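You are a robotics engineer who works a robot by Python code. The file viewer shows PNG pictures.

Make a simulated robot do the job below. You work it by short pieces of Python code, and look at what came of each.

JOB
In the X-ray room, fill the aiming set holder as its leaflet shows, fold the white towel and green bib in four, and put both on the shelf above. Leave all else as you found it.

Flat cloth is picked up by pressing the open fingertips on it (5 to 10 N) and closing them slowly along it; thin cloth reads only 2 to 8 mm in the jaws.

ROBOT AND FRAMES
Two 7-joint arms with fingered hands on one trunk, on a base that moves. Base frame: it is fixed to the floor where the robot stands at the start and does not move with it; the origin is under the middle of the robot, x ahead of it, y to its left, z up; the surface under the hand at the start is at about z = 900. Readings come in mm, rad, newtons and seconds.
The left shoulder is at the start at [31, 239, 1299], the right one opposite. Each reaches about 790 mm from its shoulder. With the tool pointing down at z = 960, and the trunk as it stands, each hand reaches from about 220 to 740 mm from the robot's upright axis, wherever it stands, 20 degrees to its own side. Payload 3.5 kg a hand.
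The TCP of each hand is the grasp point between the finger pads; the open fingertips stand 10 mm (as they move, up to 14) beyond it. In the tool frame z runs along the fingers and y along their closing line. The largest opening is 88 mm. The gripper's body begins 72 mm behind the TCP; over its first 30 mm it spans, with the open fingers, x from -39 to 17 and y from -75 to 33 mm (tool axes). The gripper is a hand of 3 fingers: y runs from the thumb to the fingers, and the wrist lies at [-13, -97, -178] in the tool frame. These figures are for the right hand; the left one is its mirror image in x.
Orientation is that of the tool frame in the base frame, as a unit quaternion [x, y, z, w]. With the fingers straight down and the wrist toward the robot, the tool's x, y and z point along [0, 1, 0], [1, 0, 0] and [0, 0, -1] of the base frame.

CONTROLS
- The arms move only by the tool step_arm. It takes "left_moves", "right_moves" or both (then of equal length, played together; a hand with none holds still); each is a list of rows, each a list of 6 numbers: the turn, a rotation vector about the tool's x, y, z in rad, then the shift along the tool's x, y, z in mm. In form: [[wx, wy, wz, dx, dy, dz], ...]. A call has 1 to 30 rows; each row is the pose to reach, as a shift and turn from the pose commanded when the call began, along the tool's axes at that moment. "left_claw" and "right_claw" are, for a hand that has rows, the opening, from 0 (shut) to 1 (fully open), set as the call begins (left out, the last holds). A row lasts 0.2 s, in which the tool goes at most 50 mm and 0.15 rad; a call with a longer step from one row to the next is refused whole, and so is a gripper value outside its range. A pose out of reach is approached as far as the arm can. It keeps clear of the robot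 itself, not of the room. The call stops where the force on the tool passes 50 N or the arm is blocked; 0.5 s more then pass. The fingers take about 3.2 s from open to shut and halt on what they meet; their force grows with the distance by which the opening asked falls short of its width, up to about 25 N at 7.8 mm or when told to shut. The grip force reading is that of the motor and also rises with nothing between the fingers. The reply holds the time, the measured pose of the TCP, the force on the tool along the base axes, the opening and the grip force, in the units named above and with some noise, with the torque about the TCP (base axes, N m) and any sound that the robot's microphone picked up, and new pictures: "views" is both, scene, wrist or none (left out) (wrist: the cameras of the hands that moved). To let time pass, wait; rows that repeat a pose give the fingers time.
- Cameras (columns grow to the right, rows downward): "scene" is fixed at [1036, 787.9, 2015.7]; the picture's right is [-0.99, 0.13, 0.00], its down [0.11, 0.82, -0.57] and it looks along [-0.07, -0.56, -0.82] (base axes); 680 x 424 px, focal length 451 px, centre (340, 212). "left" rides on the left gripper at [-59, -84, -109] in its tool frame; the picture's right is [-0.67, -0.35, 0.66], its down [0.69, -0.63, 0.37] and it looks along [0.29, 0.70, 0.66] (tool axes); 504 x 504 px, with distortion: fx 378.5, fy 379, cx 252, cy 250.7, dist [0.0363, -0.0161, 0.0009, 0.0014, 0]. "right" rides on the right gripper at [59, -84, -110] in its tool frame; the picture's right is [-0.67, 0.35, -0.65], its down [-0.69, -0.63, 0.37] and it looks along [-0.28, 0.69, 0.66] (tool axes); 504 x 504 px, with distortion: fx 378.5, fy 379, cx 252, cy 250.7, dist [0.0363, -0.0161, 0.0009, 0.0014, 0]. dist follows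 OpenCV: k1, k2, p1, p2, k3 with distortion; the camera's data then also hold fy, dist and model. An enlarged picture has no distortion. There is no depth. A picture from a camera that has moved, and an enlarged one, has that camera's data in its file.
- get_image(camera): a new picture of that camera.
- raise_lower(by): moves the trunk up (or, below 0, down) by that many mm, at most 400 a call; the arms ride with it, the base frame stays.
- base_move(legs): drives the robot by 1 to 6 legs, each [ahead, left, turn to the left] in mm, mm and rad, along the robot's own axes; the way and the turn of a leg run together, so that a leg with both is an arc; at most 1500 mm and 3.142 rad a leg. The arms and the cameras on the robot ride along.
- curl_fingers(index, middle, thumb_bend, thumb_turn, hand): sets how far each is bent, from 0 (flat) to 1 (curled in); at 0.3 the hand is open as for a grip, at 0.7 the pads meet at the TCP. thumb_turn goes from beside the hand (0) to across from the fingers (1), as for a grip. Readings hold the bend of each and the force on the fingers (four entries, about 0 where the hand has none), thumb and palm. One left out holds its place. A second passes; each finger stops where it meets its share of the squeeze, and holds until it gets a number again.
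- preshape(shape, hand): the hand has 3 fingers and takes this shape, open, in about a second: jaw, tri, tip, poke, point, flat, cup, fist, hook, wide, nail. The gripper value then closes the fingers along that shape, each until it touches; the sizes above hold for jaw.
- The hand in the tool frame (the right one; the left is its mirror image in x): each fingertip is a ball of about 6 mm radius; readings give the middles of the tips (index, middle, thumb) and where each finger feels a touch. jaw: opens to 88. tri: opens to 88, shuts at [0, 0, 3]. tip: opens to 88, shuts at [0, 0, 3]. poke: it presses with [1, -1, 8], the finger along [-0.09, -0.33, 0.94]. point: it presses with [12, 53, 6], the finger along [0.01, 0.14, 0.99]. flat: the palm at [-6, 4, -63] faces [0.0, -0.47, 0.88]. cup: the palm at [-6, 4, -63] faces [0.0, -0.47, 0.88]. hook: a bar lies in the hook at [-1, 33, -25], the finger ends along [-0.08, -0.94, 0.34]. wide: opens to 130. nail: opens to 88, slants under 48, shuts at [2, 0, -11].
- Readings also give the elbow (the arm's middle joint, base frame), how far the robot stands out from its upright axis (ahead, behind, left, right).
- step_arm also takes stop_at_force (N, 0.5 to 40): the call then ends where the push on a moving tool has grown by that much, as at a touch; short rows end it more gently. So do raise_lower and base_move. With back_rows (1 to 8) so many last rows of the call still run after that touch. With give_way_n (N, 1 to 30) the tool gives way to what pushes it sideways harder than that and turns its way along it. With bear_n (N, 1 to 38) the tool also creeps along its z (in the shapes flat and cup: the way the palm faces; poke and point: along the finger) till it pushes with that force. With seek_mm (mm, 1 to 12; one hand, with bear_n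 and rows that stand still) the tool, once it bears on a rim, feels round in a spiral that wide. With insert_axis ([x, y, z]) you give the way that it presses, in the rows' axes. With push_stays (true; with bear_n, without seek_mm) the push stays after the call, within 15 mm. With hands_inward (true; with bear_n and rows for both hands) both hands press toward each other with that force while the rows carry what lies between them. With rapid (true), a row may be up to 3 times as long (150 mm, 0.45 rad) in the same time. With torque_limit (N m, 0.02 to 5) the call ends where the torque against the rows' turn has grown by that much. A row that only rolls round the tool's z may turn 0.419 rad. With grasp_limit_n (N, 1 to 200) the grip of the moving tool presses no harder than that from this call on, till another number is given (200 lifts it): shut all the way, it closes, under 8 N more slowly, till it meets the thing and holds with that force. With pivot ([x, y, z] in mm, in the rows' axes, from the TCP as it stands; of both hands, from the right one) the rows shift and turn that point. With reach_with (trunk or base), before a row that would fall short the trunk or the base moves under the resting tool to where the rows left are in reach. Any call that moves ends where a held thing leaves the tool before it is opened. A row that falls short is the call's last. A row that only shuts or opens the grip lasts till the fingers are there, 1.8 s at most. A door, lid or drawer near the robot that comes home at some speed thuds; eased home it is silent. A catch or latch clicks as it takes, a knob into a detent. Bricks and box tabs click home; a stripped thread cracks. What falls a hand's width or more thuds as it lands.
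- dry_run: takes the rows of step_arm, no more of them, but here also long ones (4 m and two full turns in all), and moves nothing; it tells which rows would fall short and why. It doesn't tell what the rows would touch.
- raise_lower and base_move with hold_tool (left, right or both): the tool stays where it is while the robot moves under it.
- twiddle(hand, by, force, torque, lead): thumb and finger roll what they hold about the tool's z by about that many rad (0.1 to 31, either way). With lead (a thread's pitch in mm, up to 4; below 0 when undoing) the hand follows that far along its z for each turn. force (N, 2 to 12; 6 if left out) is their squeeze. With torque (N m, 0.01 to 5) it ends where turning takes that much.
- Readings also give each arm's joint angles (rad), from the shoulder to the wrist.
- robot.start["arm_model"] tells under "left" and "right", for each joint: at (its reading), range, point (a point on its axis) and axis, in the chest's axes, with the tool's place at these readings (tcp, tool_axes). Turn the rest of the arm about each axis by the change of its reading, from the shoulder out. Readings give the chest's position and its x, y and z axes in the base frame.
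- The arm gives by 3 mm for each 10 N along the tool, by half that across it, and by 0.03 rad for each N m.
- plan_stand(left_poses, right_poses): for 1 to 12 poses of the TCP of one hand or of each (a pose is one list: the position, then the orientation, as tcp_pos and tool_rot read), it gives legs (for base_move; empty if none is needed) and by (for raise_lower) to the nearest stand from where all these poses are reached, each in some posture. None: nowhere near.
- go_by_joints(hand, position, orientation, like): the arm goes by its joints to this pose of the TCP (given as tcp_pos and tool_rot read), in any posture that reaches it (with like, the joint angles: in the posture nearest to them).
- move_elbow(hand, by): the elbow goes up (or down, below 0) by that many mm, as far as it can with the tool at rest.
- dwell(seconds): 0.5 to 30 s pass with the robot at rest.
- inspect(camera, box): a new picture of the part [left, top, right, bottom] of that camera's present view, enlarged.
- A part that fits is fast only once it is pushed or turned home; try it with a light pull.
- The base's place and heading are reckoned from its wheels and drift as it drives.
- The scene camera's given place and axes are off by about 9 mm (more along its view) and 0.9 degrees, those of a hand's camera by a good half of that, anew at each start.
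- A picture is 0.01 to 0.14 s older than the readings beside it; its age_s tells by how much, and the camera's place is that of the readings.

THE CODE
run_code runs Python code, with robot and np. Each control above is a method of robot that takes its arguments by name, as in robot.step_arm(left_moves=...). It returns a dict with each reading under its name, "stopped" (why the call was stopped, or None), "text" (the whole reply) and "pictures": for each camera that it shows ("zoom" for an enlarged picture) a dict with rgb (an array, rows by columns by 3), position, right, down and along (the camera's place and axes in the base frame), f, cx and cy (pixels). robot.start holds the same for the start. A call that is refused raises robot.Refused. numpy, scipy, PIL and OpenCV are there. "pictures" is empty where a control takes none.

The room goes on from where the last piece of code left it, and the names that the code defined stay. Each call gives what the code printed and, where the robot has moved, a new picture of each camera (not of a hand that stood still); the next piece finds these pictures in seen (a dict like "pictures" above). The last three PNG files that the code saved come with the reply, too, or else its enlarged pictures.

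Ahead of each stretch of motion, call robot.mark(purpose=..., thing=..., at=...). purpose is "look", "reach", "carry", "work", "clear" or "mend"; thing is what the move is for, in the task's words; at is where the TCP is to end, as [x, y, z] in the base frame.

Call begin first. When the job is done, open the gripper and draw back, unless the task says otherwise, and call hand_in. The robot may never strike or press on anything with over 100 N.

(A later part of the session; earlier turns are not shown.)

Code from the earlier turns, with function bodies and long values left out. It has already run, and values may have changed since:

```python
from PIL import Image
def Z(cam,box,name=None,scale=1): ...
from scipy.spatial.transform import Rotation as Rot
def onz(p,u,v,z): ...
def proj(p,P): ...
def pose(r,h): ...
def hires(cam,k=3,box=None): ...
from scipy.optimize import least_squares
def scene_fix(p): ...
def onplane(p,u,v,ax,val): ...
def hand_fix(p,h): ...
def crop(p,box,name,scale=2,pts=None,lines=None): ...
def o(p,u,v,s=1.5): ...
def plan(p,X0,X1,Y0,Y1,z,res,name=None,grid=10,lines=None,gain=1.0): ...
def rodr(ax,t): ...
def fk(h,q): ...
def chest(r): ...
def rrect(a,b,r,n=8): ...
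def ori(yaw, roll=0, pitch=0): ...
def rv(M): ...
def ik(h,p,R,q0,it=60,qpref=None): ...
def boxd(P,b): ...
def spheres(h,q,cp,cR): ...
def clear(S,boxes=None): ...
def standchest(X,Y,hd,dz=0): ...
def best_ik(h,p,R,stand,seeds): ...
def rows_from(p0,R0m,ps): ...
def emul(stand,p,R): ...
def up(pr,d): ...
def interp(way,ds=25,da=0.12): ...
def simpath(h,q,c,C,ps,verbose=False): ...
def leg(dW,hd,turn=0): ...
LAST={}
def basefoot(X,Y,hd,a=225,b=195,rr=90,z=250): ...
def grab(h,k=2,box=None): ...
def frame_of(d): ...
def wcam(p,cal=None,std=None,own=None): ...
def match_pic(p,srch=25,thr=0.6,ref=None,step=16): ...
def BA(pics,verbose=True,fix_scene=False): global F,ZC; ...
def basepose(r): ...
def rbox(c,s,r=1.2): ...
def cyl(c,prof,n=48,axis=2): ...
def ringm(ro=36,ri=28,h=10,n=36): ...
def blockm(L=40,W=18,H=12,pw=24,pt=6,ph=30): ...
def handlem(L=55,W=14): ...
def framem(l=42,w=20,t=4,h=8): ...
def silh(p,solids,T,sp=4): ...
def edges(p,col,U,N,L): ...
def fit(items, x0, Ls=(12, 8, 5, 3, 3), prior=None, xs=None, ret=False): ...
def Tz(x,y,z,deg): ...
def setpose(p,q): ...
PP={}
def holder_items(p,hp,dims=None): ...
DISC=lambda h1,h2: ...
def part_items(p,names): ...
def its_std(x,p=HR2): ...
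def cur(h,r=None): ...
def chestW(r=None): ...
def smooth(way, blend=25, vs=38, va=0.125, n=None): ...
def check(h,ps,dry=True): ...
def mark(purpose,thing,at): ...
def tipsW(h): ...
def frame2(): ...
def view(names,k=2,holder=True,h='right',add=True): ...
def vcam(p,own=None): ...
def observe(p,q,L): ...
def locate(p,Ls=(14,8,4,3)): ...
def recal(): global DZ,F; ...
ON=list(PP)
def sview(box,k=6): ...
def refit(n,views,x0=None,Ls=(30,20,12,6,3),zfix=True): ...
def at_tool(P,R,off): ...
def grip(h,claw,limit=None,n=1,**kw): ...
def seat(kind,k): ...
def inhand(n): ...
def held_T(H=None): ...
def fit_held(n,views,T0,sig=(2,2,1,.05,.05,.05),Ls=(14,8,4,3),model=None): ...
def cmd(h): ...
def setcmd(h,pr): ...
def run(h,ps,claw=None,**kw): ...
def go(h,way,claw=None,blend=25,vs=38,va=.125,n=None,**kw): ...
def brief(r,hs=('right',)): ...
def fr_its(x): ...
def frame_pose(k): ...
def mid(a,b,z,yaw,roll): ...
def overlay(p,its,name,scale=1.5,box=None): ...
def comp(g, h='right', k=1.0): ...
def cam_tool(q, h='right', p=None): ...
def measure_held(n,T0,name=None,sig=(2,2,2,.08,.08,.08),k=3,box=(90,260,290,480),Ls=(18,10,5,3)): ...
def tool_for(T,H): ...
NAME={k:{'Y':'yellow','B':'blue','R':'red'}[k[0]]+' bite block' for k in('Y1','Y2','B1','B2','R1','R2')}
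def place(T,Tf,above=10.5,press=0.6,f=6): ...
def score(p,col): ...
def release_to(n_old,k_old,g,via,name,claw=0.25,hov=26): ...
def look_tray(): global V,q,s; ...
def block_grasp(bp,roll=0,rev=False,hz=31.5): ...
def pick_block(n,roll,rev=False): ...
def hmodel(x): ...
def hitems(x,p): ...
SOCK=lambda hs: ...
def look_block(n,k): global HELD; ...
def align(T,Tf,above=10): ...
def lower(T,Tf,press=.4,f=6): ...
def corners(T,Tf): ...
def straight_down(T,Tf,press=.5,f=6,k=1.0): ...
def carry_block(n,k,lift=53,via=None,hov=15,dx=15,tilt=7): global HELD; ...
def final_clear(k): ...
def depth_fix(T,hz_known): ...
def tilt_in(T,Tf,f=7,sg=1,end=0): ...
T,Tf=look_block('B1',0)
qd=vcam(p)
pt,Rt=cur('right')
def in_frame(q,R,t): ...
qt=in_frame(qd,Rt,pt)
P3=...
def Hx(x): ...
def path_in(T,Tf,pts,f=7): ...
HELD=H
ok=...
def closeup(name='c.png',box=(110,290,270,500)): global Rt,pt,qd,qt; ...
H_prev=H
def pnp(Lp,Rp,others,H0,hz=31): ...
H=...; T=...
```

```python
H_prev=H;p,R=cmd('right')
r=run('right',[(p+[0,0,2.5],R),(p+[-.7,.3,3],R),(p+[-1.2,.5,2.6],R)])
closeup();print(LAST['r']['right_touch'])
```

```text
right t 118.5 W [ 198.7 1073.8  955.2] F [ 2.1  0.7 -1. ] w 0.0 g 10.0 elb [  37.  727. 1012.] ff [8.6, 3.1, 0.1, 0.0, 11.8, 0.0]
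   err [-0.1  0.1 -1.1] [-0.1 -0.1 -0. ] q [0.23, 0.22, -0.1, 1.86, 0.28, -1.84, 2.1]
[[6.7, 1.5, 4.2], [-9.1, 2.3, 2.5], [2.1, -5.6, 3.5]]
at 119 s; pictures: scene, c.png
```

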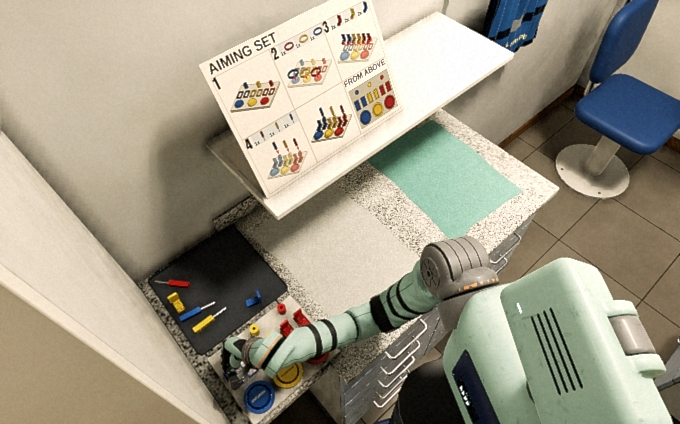

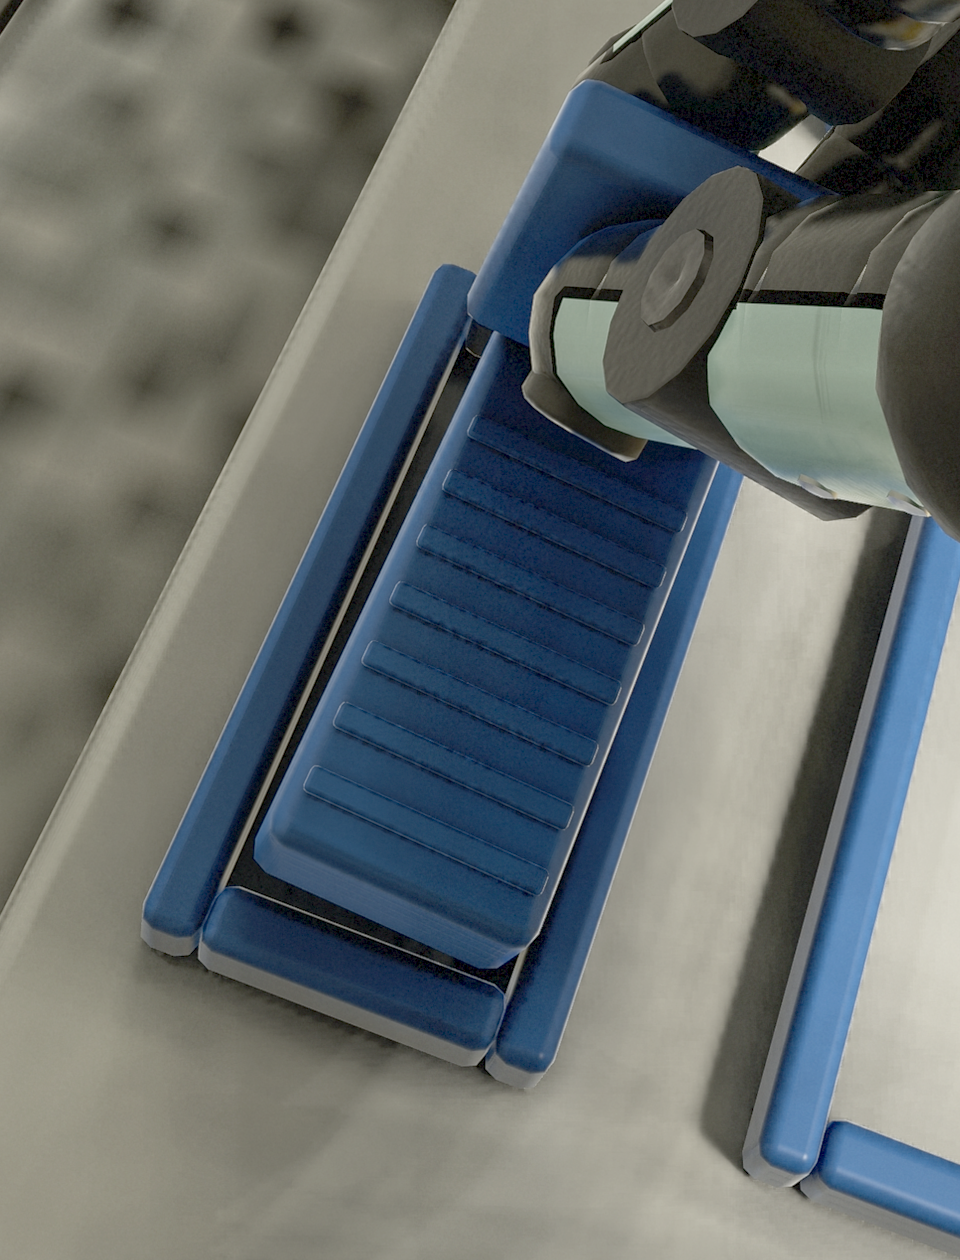

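```python
H,T=pnp([(307,779),(337,715),(366,654),(393,594),(420,537),(446,482),(471,427)],[(545,884),(570,817),(595,754),(618,693),(641,634),(663,577),(684,522)],[(259,861),(488,966),(585,82),(472,314)],H_prev)
b=(T[1]-Tf[1]);e=np.degrees(rv(T[0]@Tf[0].T))
if abs(b[0])<1 and abs(b[1]-.3)<1.2:
    ok=path_in(T,Tf,[(-.2,.3,b[2]-.6,e[0],e[1]),(-.2,.3,6.5,e[0]*.9,e[1]*.8),(-.1,.3,4.5,4,e[1]*.5),(0,.3,2.5,2,0),(0,.3,1,2,0),(0,.3,-.1,2,0)]);print(ok)
```

```text
0.6264019800274158 in-hand change [-0.5 -1.1 -0.3] [ 1.5 -1.   0.8] pinch [17.   1.2 31.8] block [ 182.3 1079.2  920. ] [ 4.9 -3.9 -1.8]
corners [ 19.8   8.2  10.3  19.3  -9.8   8.8 -20.1   9.5   7.7 -20.6  -8.4   6.1] margin 0.54
right t 119.9 W [ 201.8 1076.5  947. ] F [2.8 0.6 0.5] w 0.0 g 10.2 elb [  39.  739. 1015.] ff [9.0, 3.7, 0.0, 0.1, 12.7, 0.1]
   err [-0. -0.  0.] [-0.4 -0.2 -0.1] q [0.27, 0.21, -0.05, 1.81, 0.38, -1.88, 2.04]
True
at 120 s; pictures: scene, right, c.png
```

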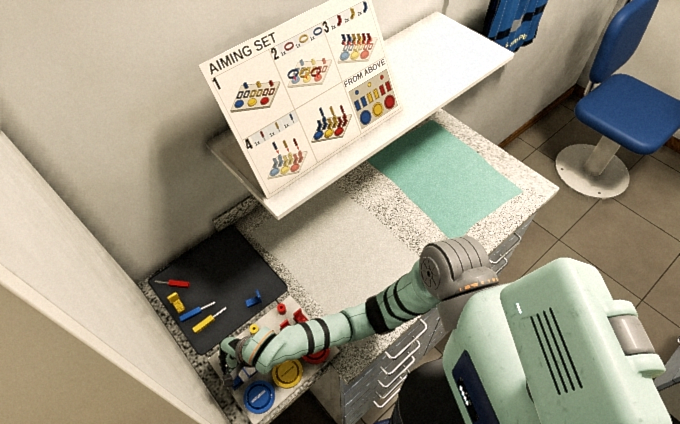

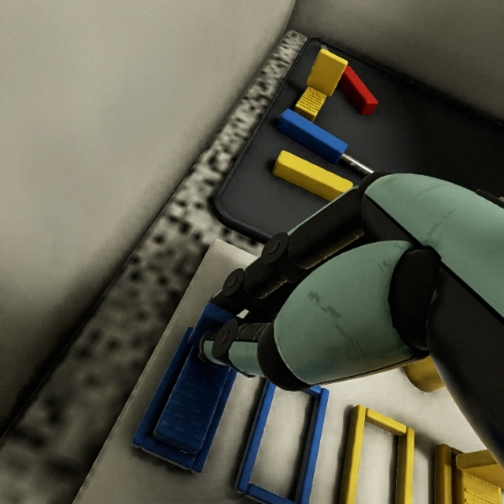

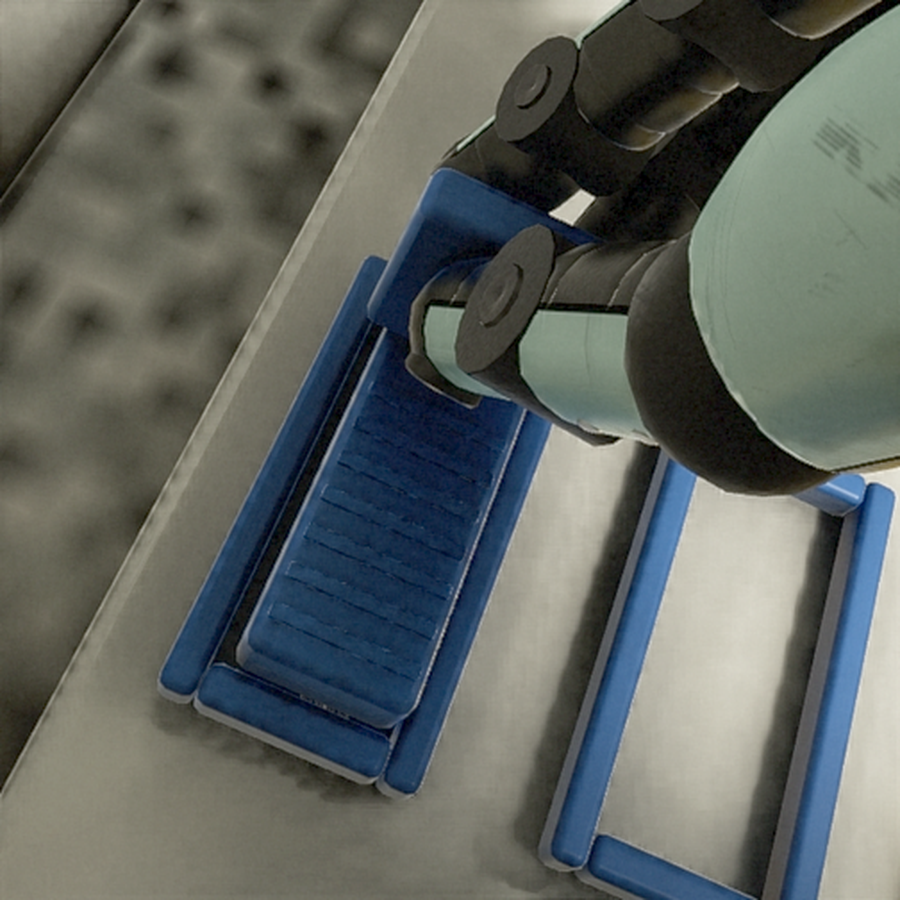

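```python
FRAME=framem(42.2,20.2,3.8,8)
g=block_grasp(PP['Y1'],26)
release_to('B1',0,g,[(np.array([330,1078,985.]),ori(-4,26))],NAME['Y1'],claw=0.27,hov=28)
```

```text
sim err 0.2 {'cupboard': (19, 4, 8)} q [ 0.63  0.64  0.01  0.98  0.48 -1.18  1.61] q4 0.98 1.82
dry: every row is in reach
right t 121.4 W [ 201.6 1076.6  946.3] F [3.  0.8 0.5] w 21.9 g 0.2 elb [  39.  739. 1015.] ff [0.0, 0.8, 0.0, 0.0, 0.0, 0.1]
   tips [[5.1, 18.0, 4.0], [-8.6, 17.9, 2.8], [-0.1, -19.0, 3.2]]
right t 123.7 W [ 453.  1082.1  966.4] F [ 3.   0.4 -0.5] w 22.4 g 0.0 elb [ 168.  775. 1116.] ff [0.0, 0.1, 0.1, 0.0, 0.0, 0.0]
   err [ 0.7 -1.5 -1.2] [-0.3  0.2 -0.1] q [0.62, 0.63, 0.04, 1.0, 0.47, -1.2, 1.6]
locate n 160 med 0.37 true-told TCP [ 0.6  0.  -0.9] rot [-0.1  0.  -0.1]
clear (20, 'cupboard', 4)
at 124 s; pictures: scene, right, a.png, b.png
```

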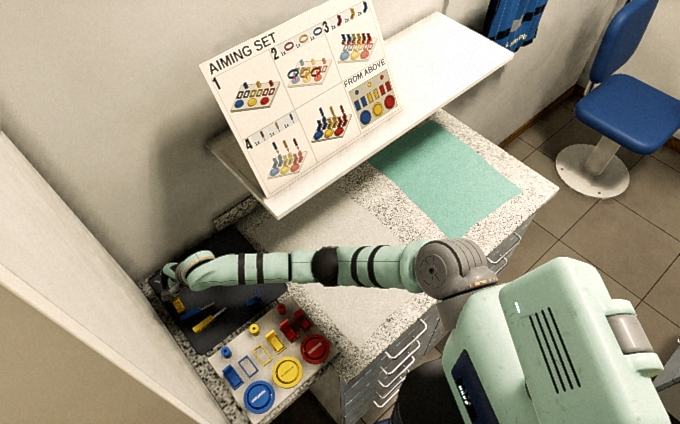

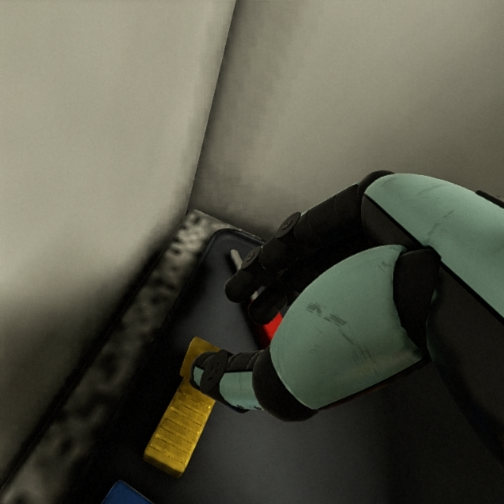

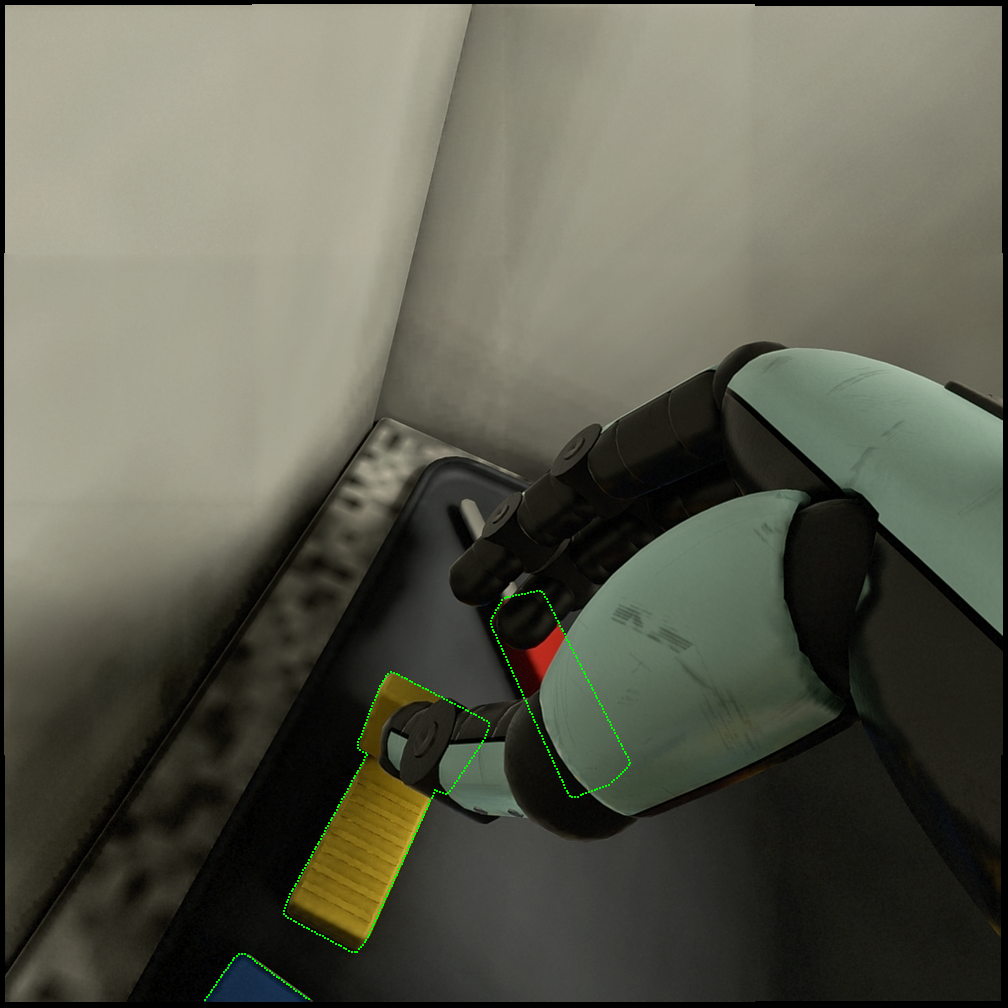

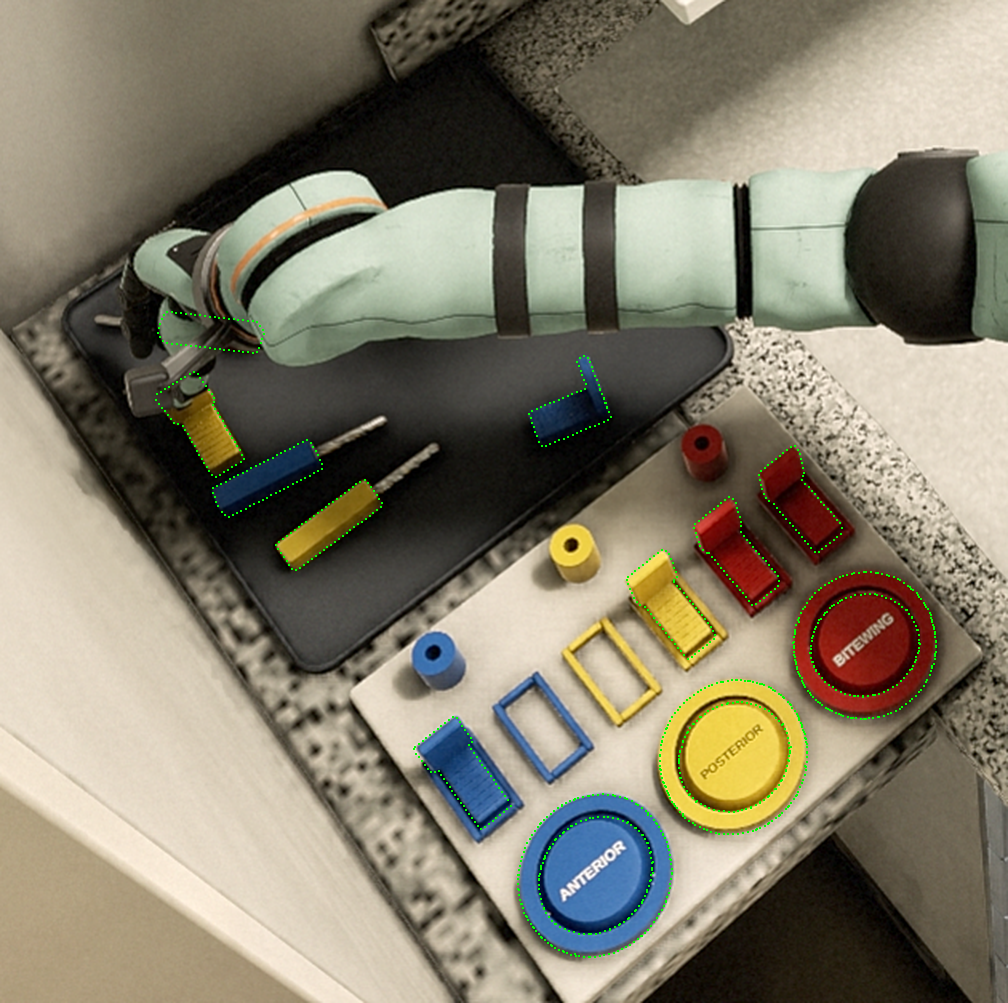

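```python
def carry_block(n,k,lift=53,via=None,hov=16,dx=15):
    global HELD
    T0=Tz(*PP[n]);T0=(T0[0],np.r_[T0[1][:2],904.5])
    HELD=measure_held(n,T0,'b.png',sig=(2,2,.1,.03,.03,.15),Ls=(40,24,14,8,4))
    Tf=Tz(*frame_pose(k));Tt=(Rot.from_euler('xy',[8,-5],degrees=True).as_matrix()@Tf[0],Tf[1]+[1.2,1.2,0])
    f=tool_for(Tt,HELD);p,R=cmd('right')
    way=[(p+[0,0,lift],R)]+(via or [])+[(f[0]+[75,0,52],f[1]),(f[0]+[dx,0,49],f[1]),up(f,hov)]
    ps=smooth([cmd('right')]+way,blend=14,vs=32)
    if check('right',ps)>8:
        ON.remove(n);mark('carry',NAME[n],f[0]);run('right',ps);return True
if pick_block('Y1',26):
    if carry_block('Y1',2,lift=40): closeup();print(LAST['r']['right_touch']);Tf=Tz(*frame_pose(2))
```

```text
right t 125.5 W [ 451.7 1084.7  939.8] F [2.9 1.9 0.2] w 22.4 g 0.0 elb [ 164.  779. 1112.] ff [0.1, 0.1, 0.0, 0.0, 0.0, 0.1]
   err [-0.1  0.1 -0.6] [-0.3 -0.1 -0.2] q [0.62, 0.61, 0.01, 0.92, 0.42, -1.09, 1.6]
right t 127.3 W [ 451.9 1083.9  940. ] F [ 2.5  2.4 -0.3] w 0.0 g 9.6 elb [ 166.  776. 1115.] ff [9.1, 2.5, 0.0, 0.0, 11.6, 0.0]
   tips [[5.3, 2.8, 3.9], [-10.2, 6.6, 3.1], [-0.9, -8.3, 2.8]]
[[5.2, -0.4, 3.2], [-9.9, 2.5, 3.1], [-0.8, -5.1, 3.0]]
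held Y1 shift [-1.3 -3.6 -0.5] rot [-0.7  0.   8.8] ([249], 0.16)
sim err 0.3 {'cupboard': (19, 4, 0), 'counter': (50, 15, 11)} q [-0.07  0.3  -0.13  2.14  0.11 -1.66  2.15] q4 0.94 2.18
dry: every row is in reach
right t 130.7 W [199.  992.8 964.9] F [2.  1.8 0.3] w 0.0 g 9.7 elb [  17.  632. 1003.] ff [9.9, 2.0, 0.0, 0.0, 11.9, 0.0]
   err [-0.8  0.4 -0.3] [-0.4 -0.1  0.1] q [-0.07, 0.29, -0.12, 2.15, 0.11, -1.66, 2.13]
[[4.5, -0.2, 4.6], [-9.1, 2.1, 3.7], [1.0, -5.2, 2.6]]
at 131 s; pictures: scene, right, b.png, c.png
```

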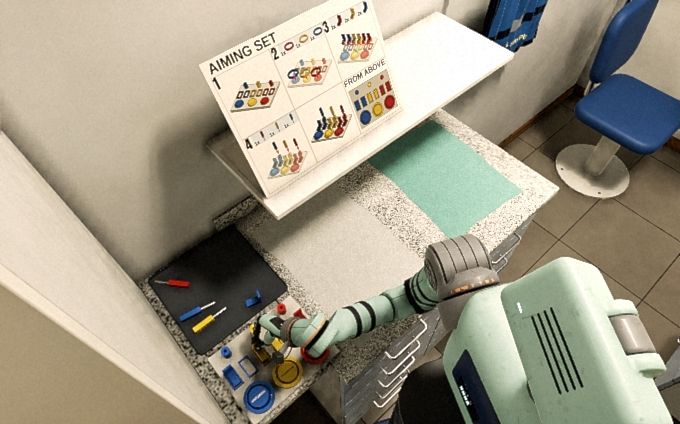

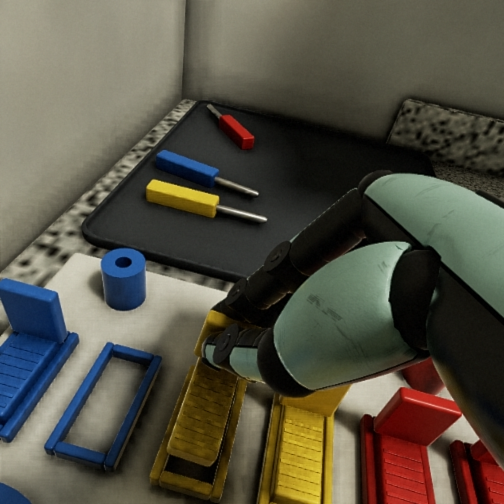

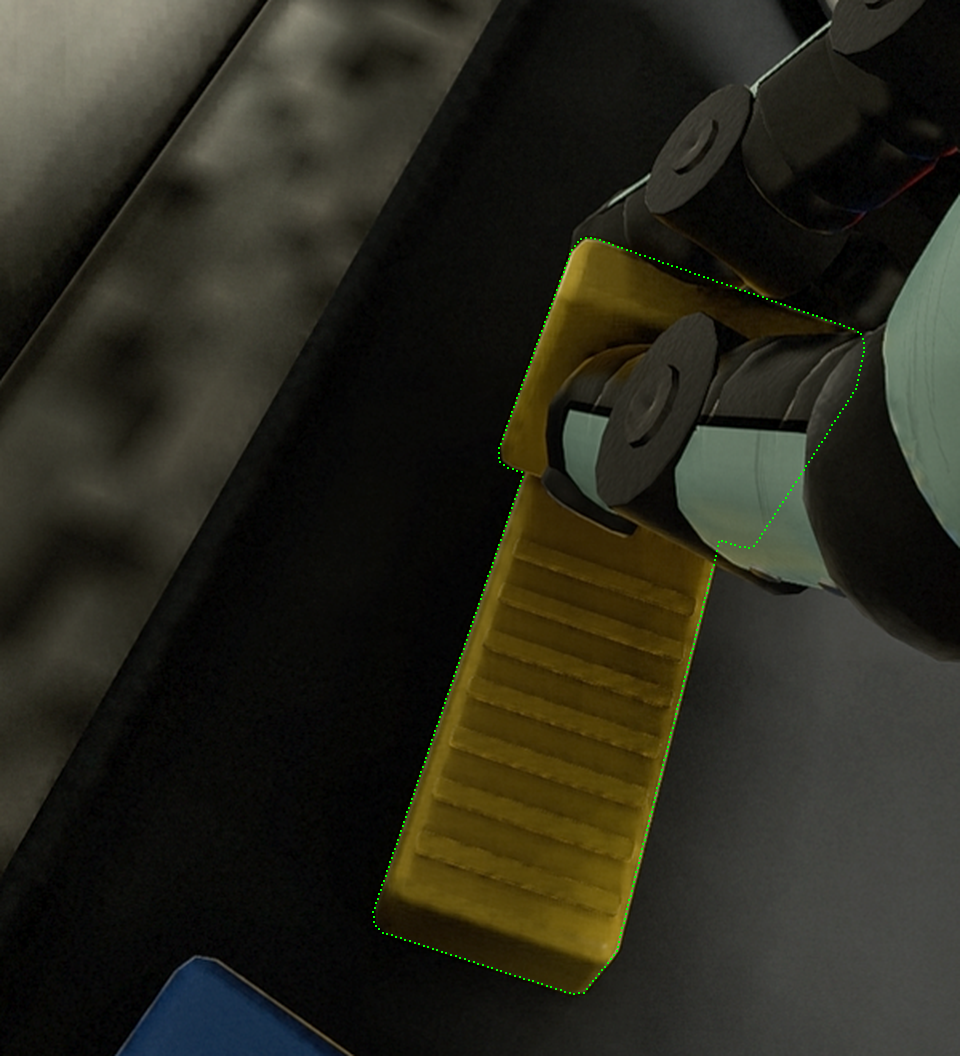

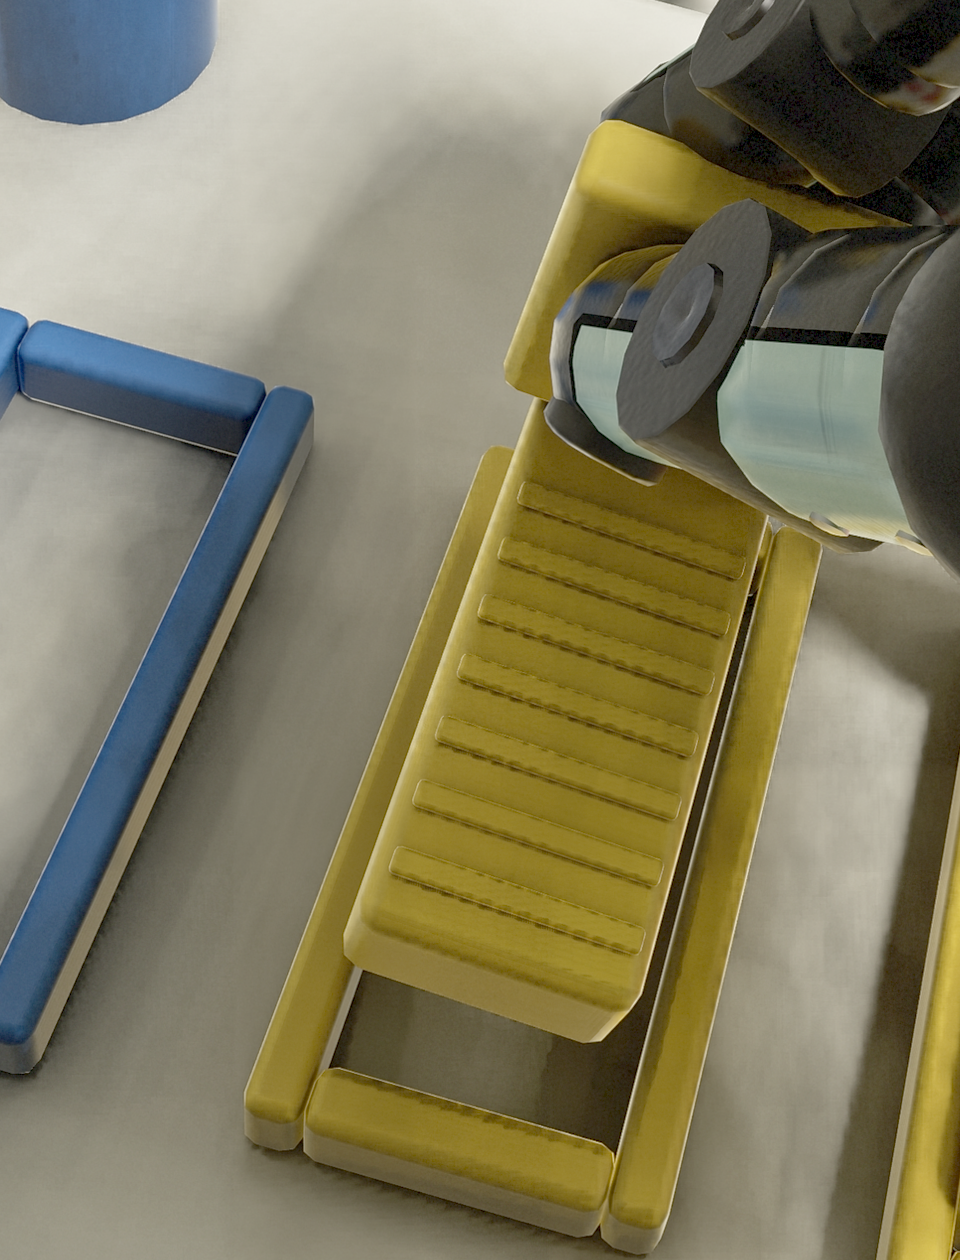

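```python
H,T=pnp([(393,861),(417,794),(439,730),(461,668),(481,609),(501,551),(521,494)],[(641,940),(660,873),(678,807),(695,744),(712,683),(728,623),(742,567)],[(350,958),(596,1038),(604,123),(508,378)],HELD,hz=31.6)
print('frame corners',[onz(qd,*uv,919.6)-Tf[1] for uv in [(327,1069),(612,1148),(492,449),(260,1105),(641,1217),(820,545)]])
V=view(ON,add=False);V['its']=[i for j,i in enumerate(V['its']) if j not in [0,4,8,2,6,7,10,11]];q,d=locate(V)
```

```text
0.5488984735023912 in-hand change [0.6 1.5 0.5] [-2.7  0.6 -1.2] pinch [17.3  2.9 32.5] block [184.8 997.2 927.5] [ 7.8 -8.1  0.2]
corners [ 21.6  10.6  19.7  21.9  -7.2  17.3 -18.   10.9  14.1 -17.7  -7.   11.7] margin -0.57
frame corners [array([-21.8,   9.8,   7.8]), array([-21.6,  -9.1,   7.8]), array([23.7, 13.7,  7.8]), array([-24.8,  13. ,   7.8]), array([-24.9, -11.9,   7.8]), array([ 23.2, -13.3,   7.8])]
locate n 431 med 0.63 true-told TCP [-0.1 -0.3  1.8] rot [-0.7  0.3  0.1]
at 131 s; pictures: 680_zoom.png, 681_zoom.png, 682_zoom.png
```

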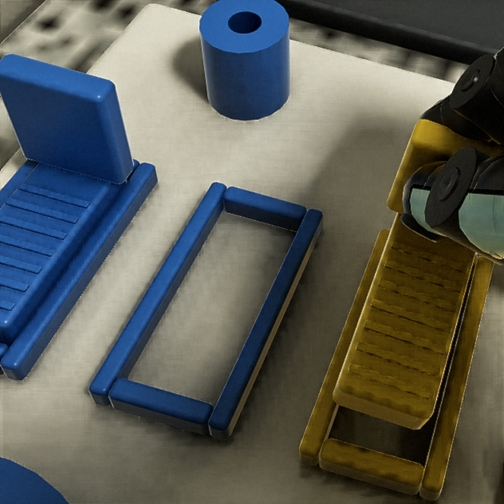

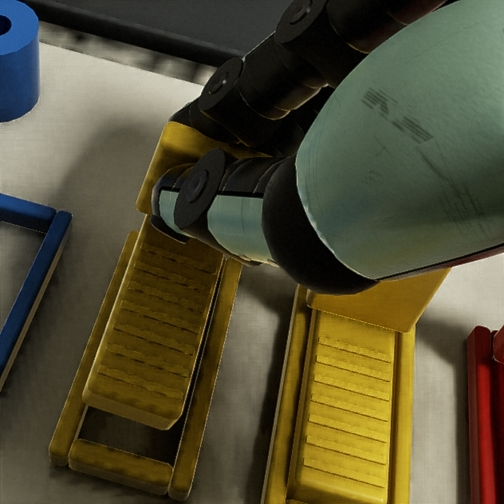

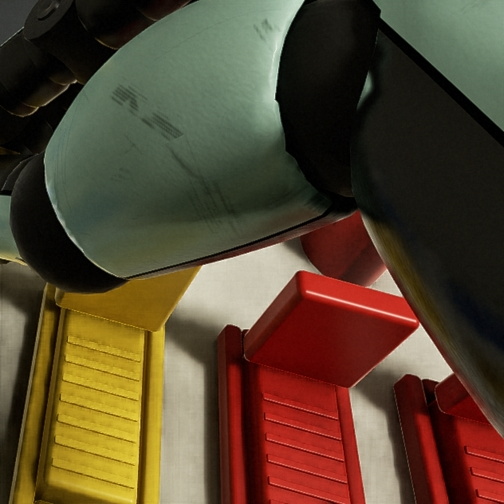

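```python
CORNER=[(1,1.1,13.3,8,-6),(1,1.1,11.5,8,-6),(.8,.9,9.8,8,-6),(-.6,-.6,9.3,8,-6),(-.9,-.8,7.8,8,-5.5),(-.7,-.6,6,7,-4),(-.3,-.3,4,4,-2),(0,0,1.5,1,0),(0,0,-.3,0,0)]
ok=path_in(T,(Tf[0],Tf[1]+[-.5,.4,0]),CORNER);print(ok)
```

```text
right t 132.9 W [201.8 995.7 947.5] F [1.5 2.5 2.4] w 0.0 g 9.5 elb [  15.  666. 1000.] ff [10.0, 2.4, 0.1, 0.1, 12.2, 0.0]
   err [-0.8 -0.2  0.6] [-0.4 -0.  -0. ] q [0.03, 0.22, -0.03, 2.07, 0.31, -1.86, 2.06]
True
at 133 s; pictures: scene, right, c.png
```

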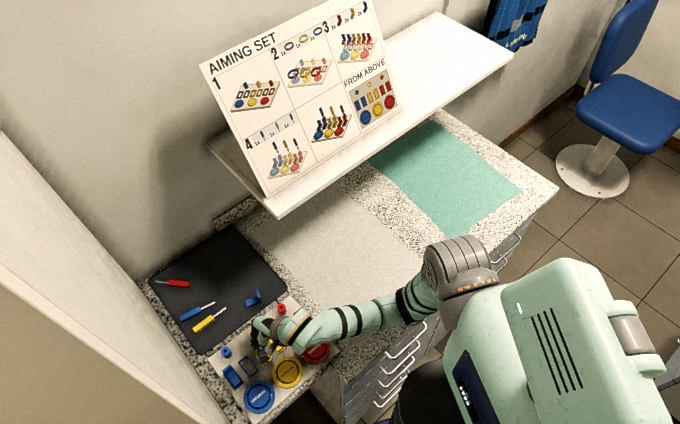

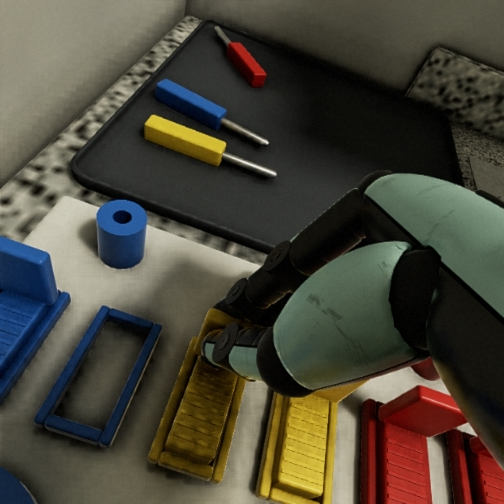

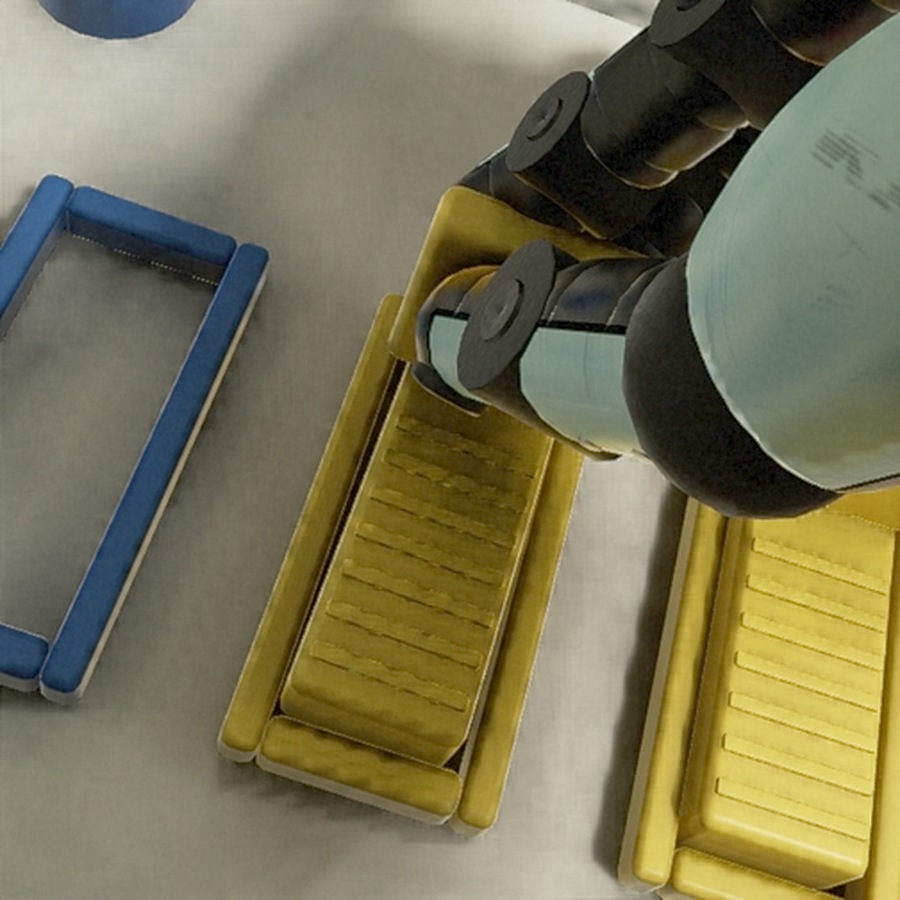

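```python
bp=PP['B2'].copy()
def skew_grasp(n,roll,yaw):
    Rm,t=Tz(*PP[n]);return at_tool(t+Rm@[17,0,31.5],ori(yaw,roll),[-1.7,-1.0,3])
g=skew_grasp('B2',9,-102)
release_to('Y1',2,g,[(np.array([270,945,988.]),ori(-55,15))],NAME['B2'],claw=0.21,hov=27)
```

```text
sim err 0.3 {'counter': (46, 15, 1)} q [ 0.92 -0.04  1.15  1.27 -0.43 -2.46  2.94] q4 1.27 2.1
dry: every row is in reach
right t 134.2 W [202.  995.7 946.3] F [1.3 2.1 0.4] w 18.9 g 0.1 elb [  15.  666. 1000.] ff [0.0, 0.0, 0.0, 0.0, 0.1, 0.1]
   tips [[5.4, 15.9, 3.1], [-8.9, 14.5, 3.2], [0.8, -16.0, 2.9]]
right t 137.7 W [310.8 913.4 966.5] F [2.8 0.6 0.5] w 19.0 g 0.0 elb [  31.  898. 1106.] ff [0.1, 0.0, 0.0, 0.1, 0.0, 0.1]
   err [-0.   0.8  0.4] [-0.2  0.1 -0. ] q [0.88, -0.03, 1.08, 1.29, -0.29, -2.57, 3.03]
locate n 284 med 0.41 true-told TCP [ 0.2 -0.4 -0. ] rot [ 0.1 -0.4  0.2]
clear (68, 'cupboard', 3)
at 138 s; pictures: scene, right, a.png, b.png
```

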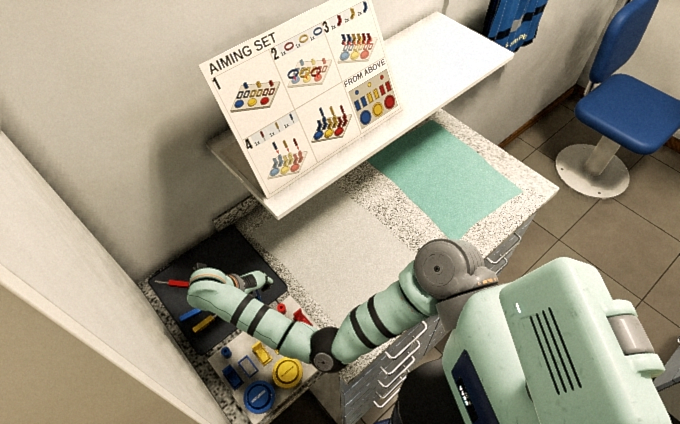

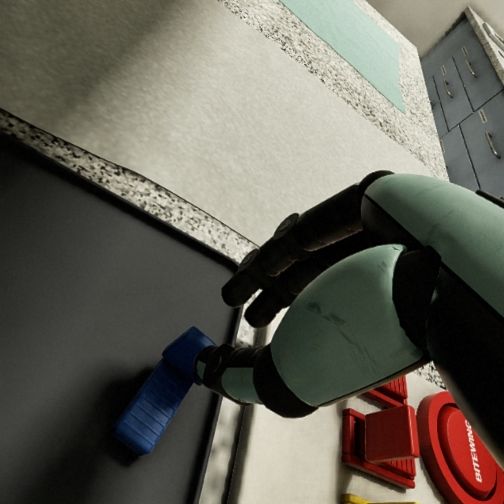

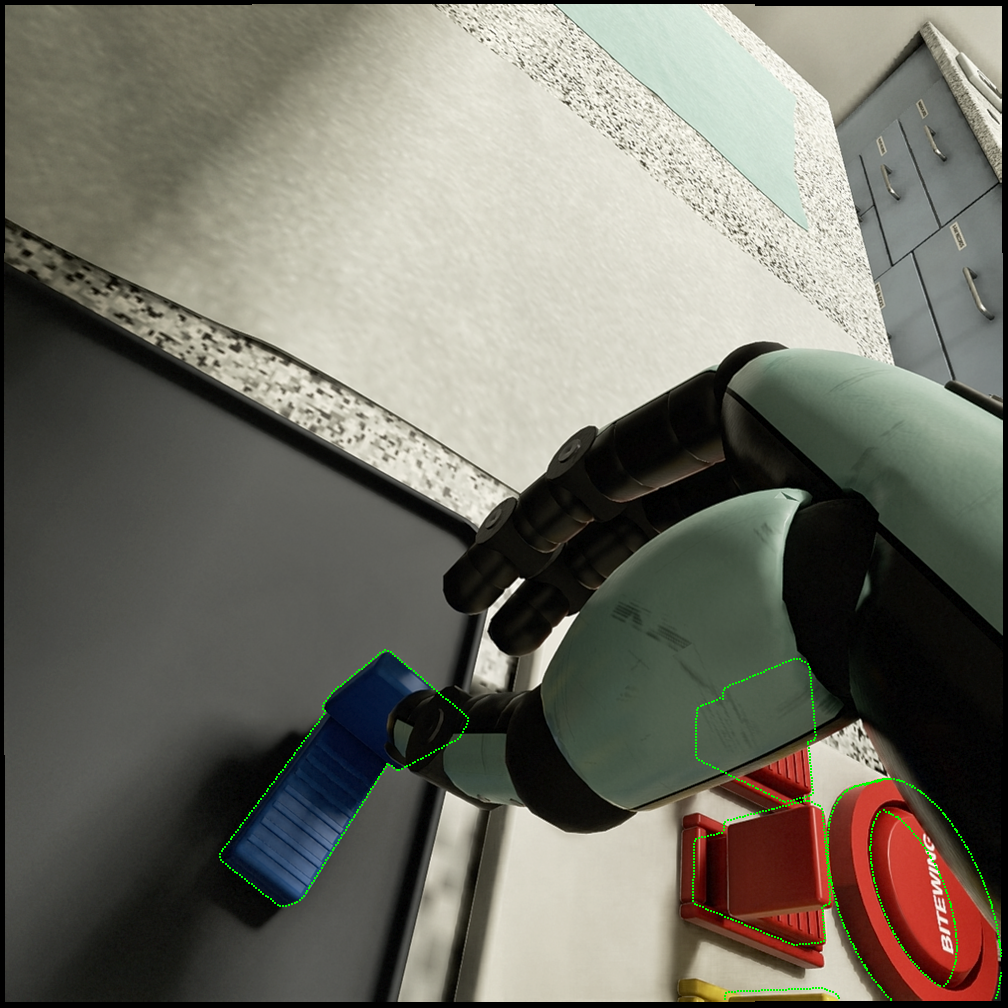

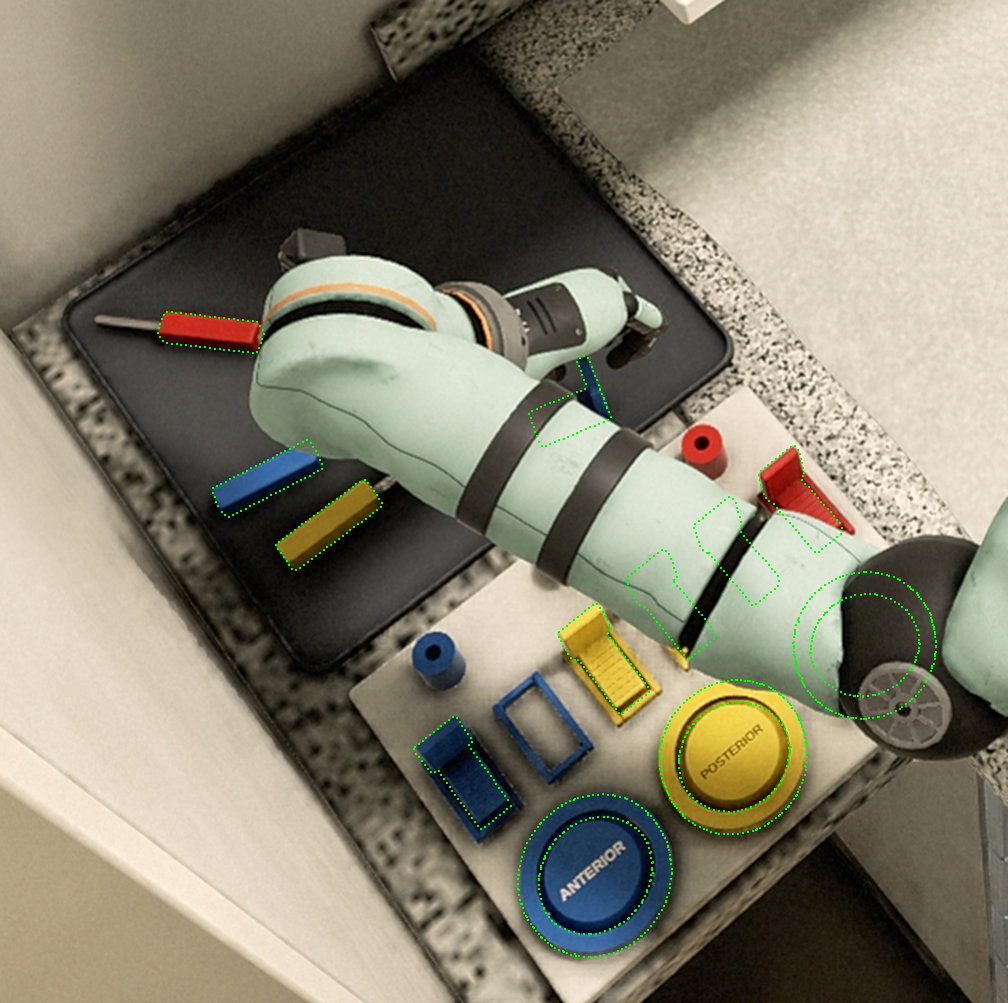

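```python
go('right',[comp(g,k=.7)],vs=14);r=grip('right',0,10);print(r['right_touch'])
tc=np.array(r['right_touch'])
if len(tc)==3 and 4<tc[:2,1].mean()-tc[2,1]<9:
    if carry_block('B2',1,lift=45,via=[(np.array([305,965,998.]),ori(-42,14))]): closeup(box=(95,285,255,495));print(LAST['r']['right_touch']);Tf=Tz(*frame_pose(1))
```

```text
right t 138.8 W [309.9 911.9 938.6] F [3.  0.4 2.1] w 19.0 g 0.1 elb [  30.  890. 1097.] ff [0.0, 0.1, 0.0, 0.0, 0.0, 0.0]
   err [-1.  -0.3 -0.3] [-0.5  0.2 -0. ] q [0.84, -0.03, 1.07, 1.24, -0.3, -2.48, 3.03]
right t 140.1 W [309.9 912.1 938.7] F [3.2 0.6 1.7] w 3.7 g 9.5 elb [  30.  890. 1097.] ff [5.0, 3.4, 0.0, 0.0, 8.1, 0.1]
   tips [[4.3, 8.6, 2.5], [-8.3, 6.9, 2.9], [0.6, -6.7, 1.7]]
[[5.2, 3.7, 3.0], [-9.2, 2.0, 2.8], [0.5, -3.4, 1.6]]
held B2 shift [-1.2  0.3  1.4] rot [ 4.5 -0.6 -0.5] ([274], 0.23)
sim err 0.3 {'cupboard': (53, 4, 13), 'counter': (46, 15, 20)} q [ 0.12  0.1  -0.05  1.98  0.02 -1.74  1.66] q4 1.25 2.01
dry: every row is in reach
right t 144.7 W [ 196.  1035.2  961.6] F [2.7 0.3 1.3] w 2.4 g 10.1 elb [  39.  695. 1008.] ff [5.1, 3.6, 0.1, 0.0, 8.7, 0.0]
   err [-1.  -0.1 -1.5] [-0.3  0.  -0.2] q [0.14, 0.27, -0.18, 1.99, 0.17, -1.87, 1.89]
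[[6.1, 4.6, 3.3], [-9.0, 1.6, 3.5], [-0.4, -1.9, 3.4]]
at 145 s; pictures: scene, right, b.png, c.png
```

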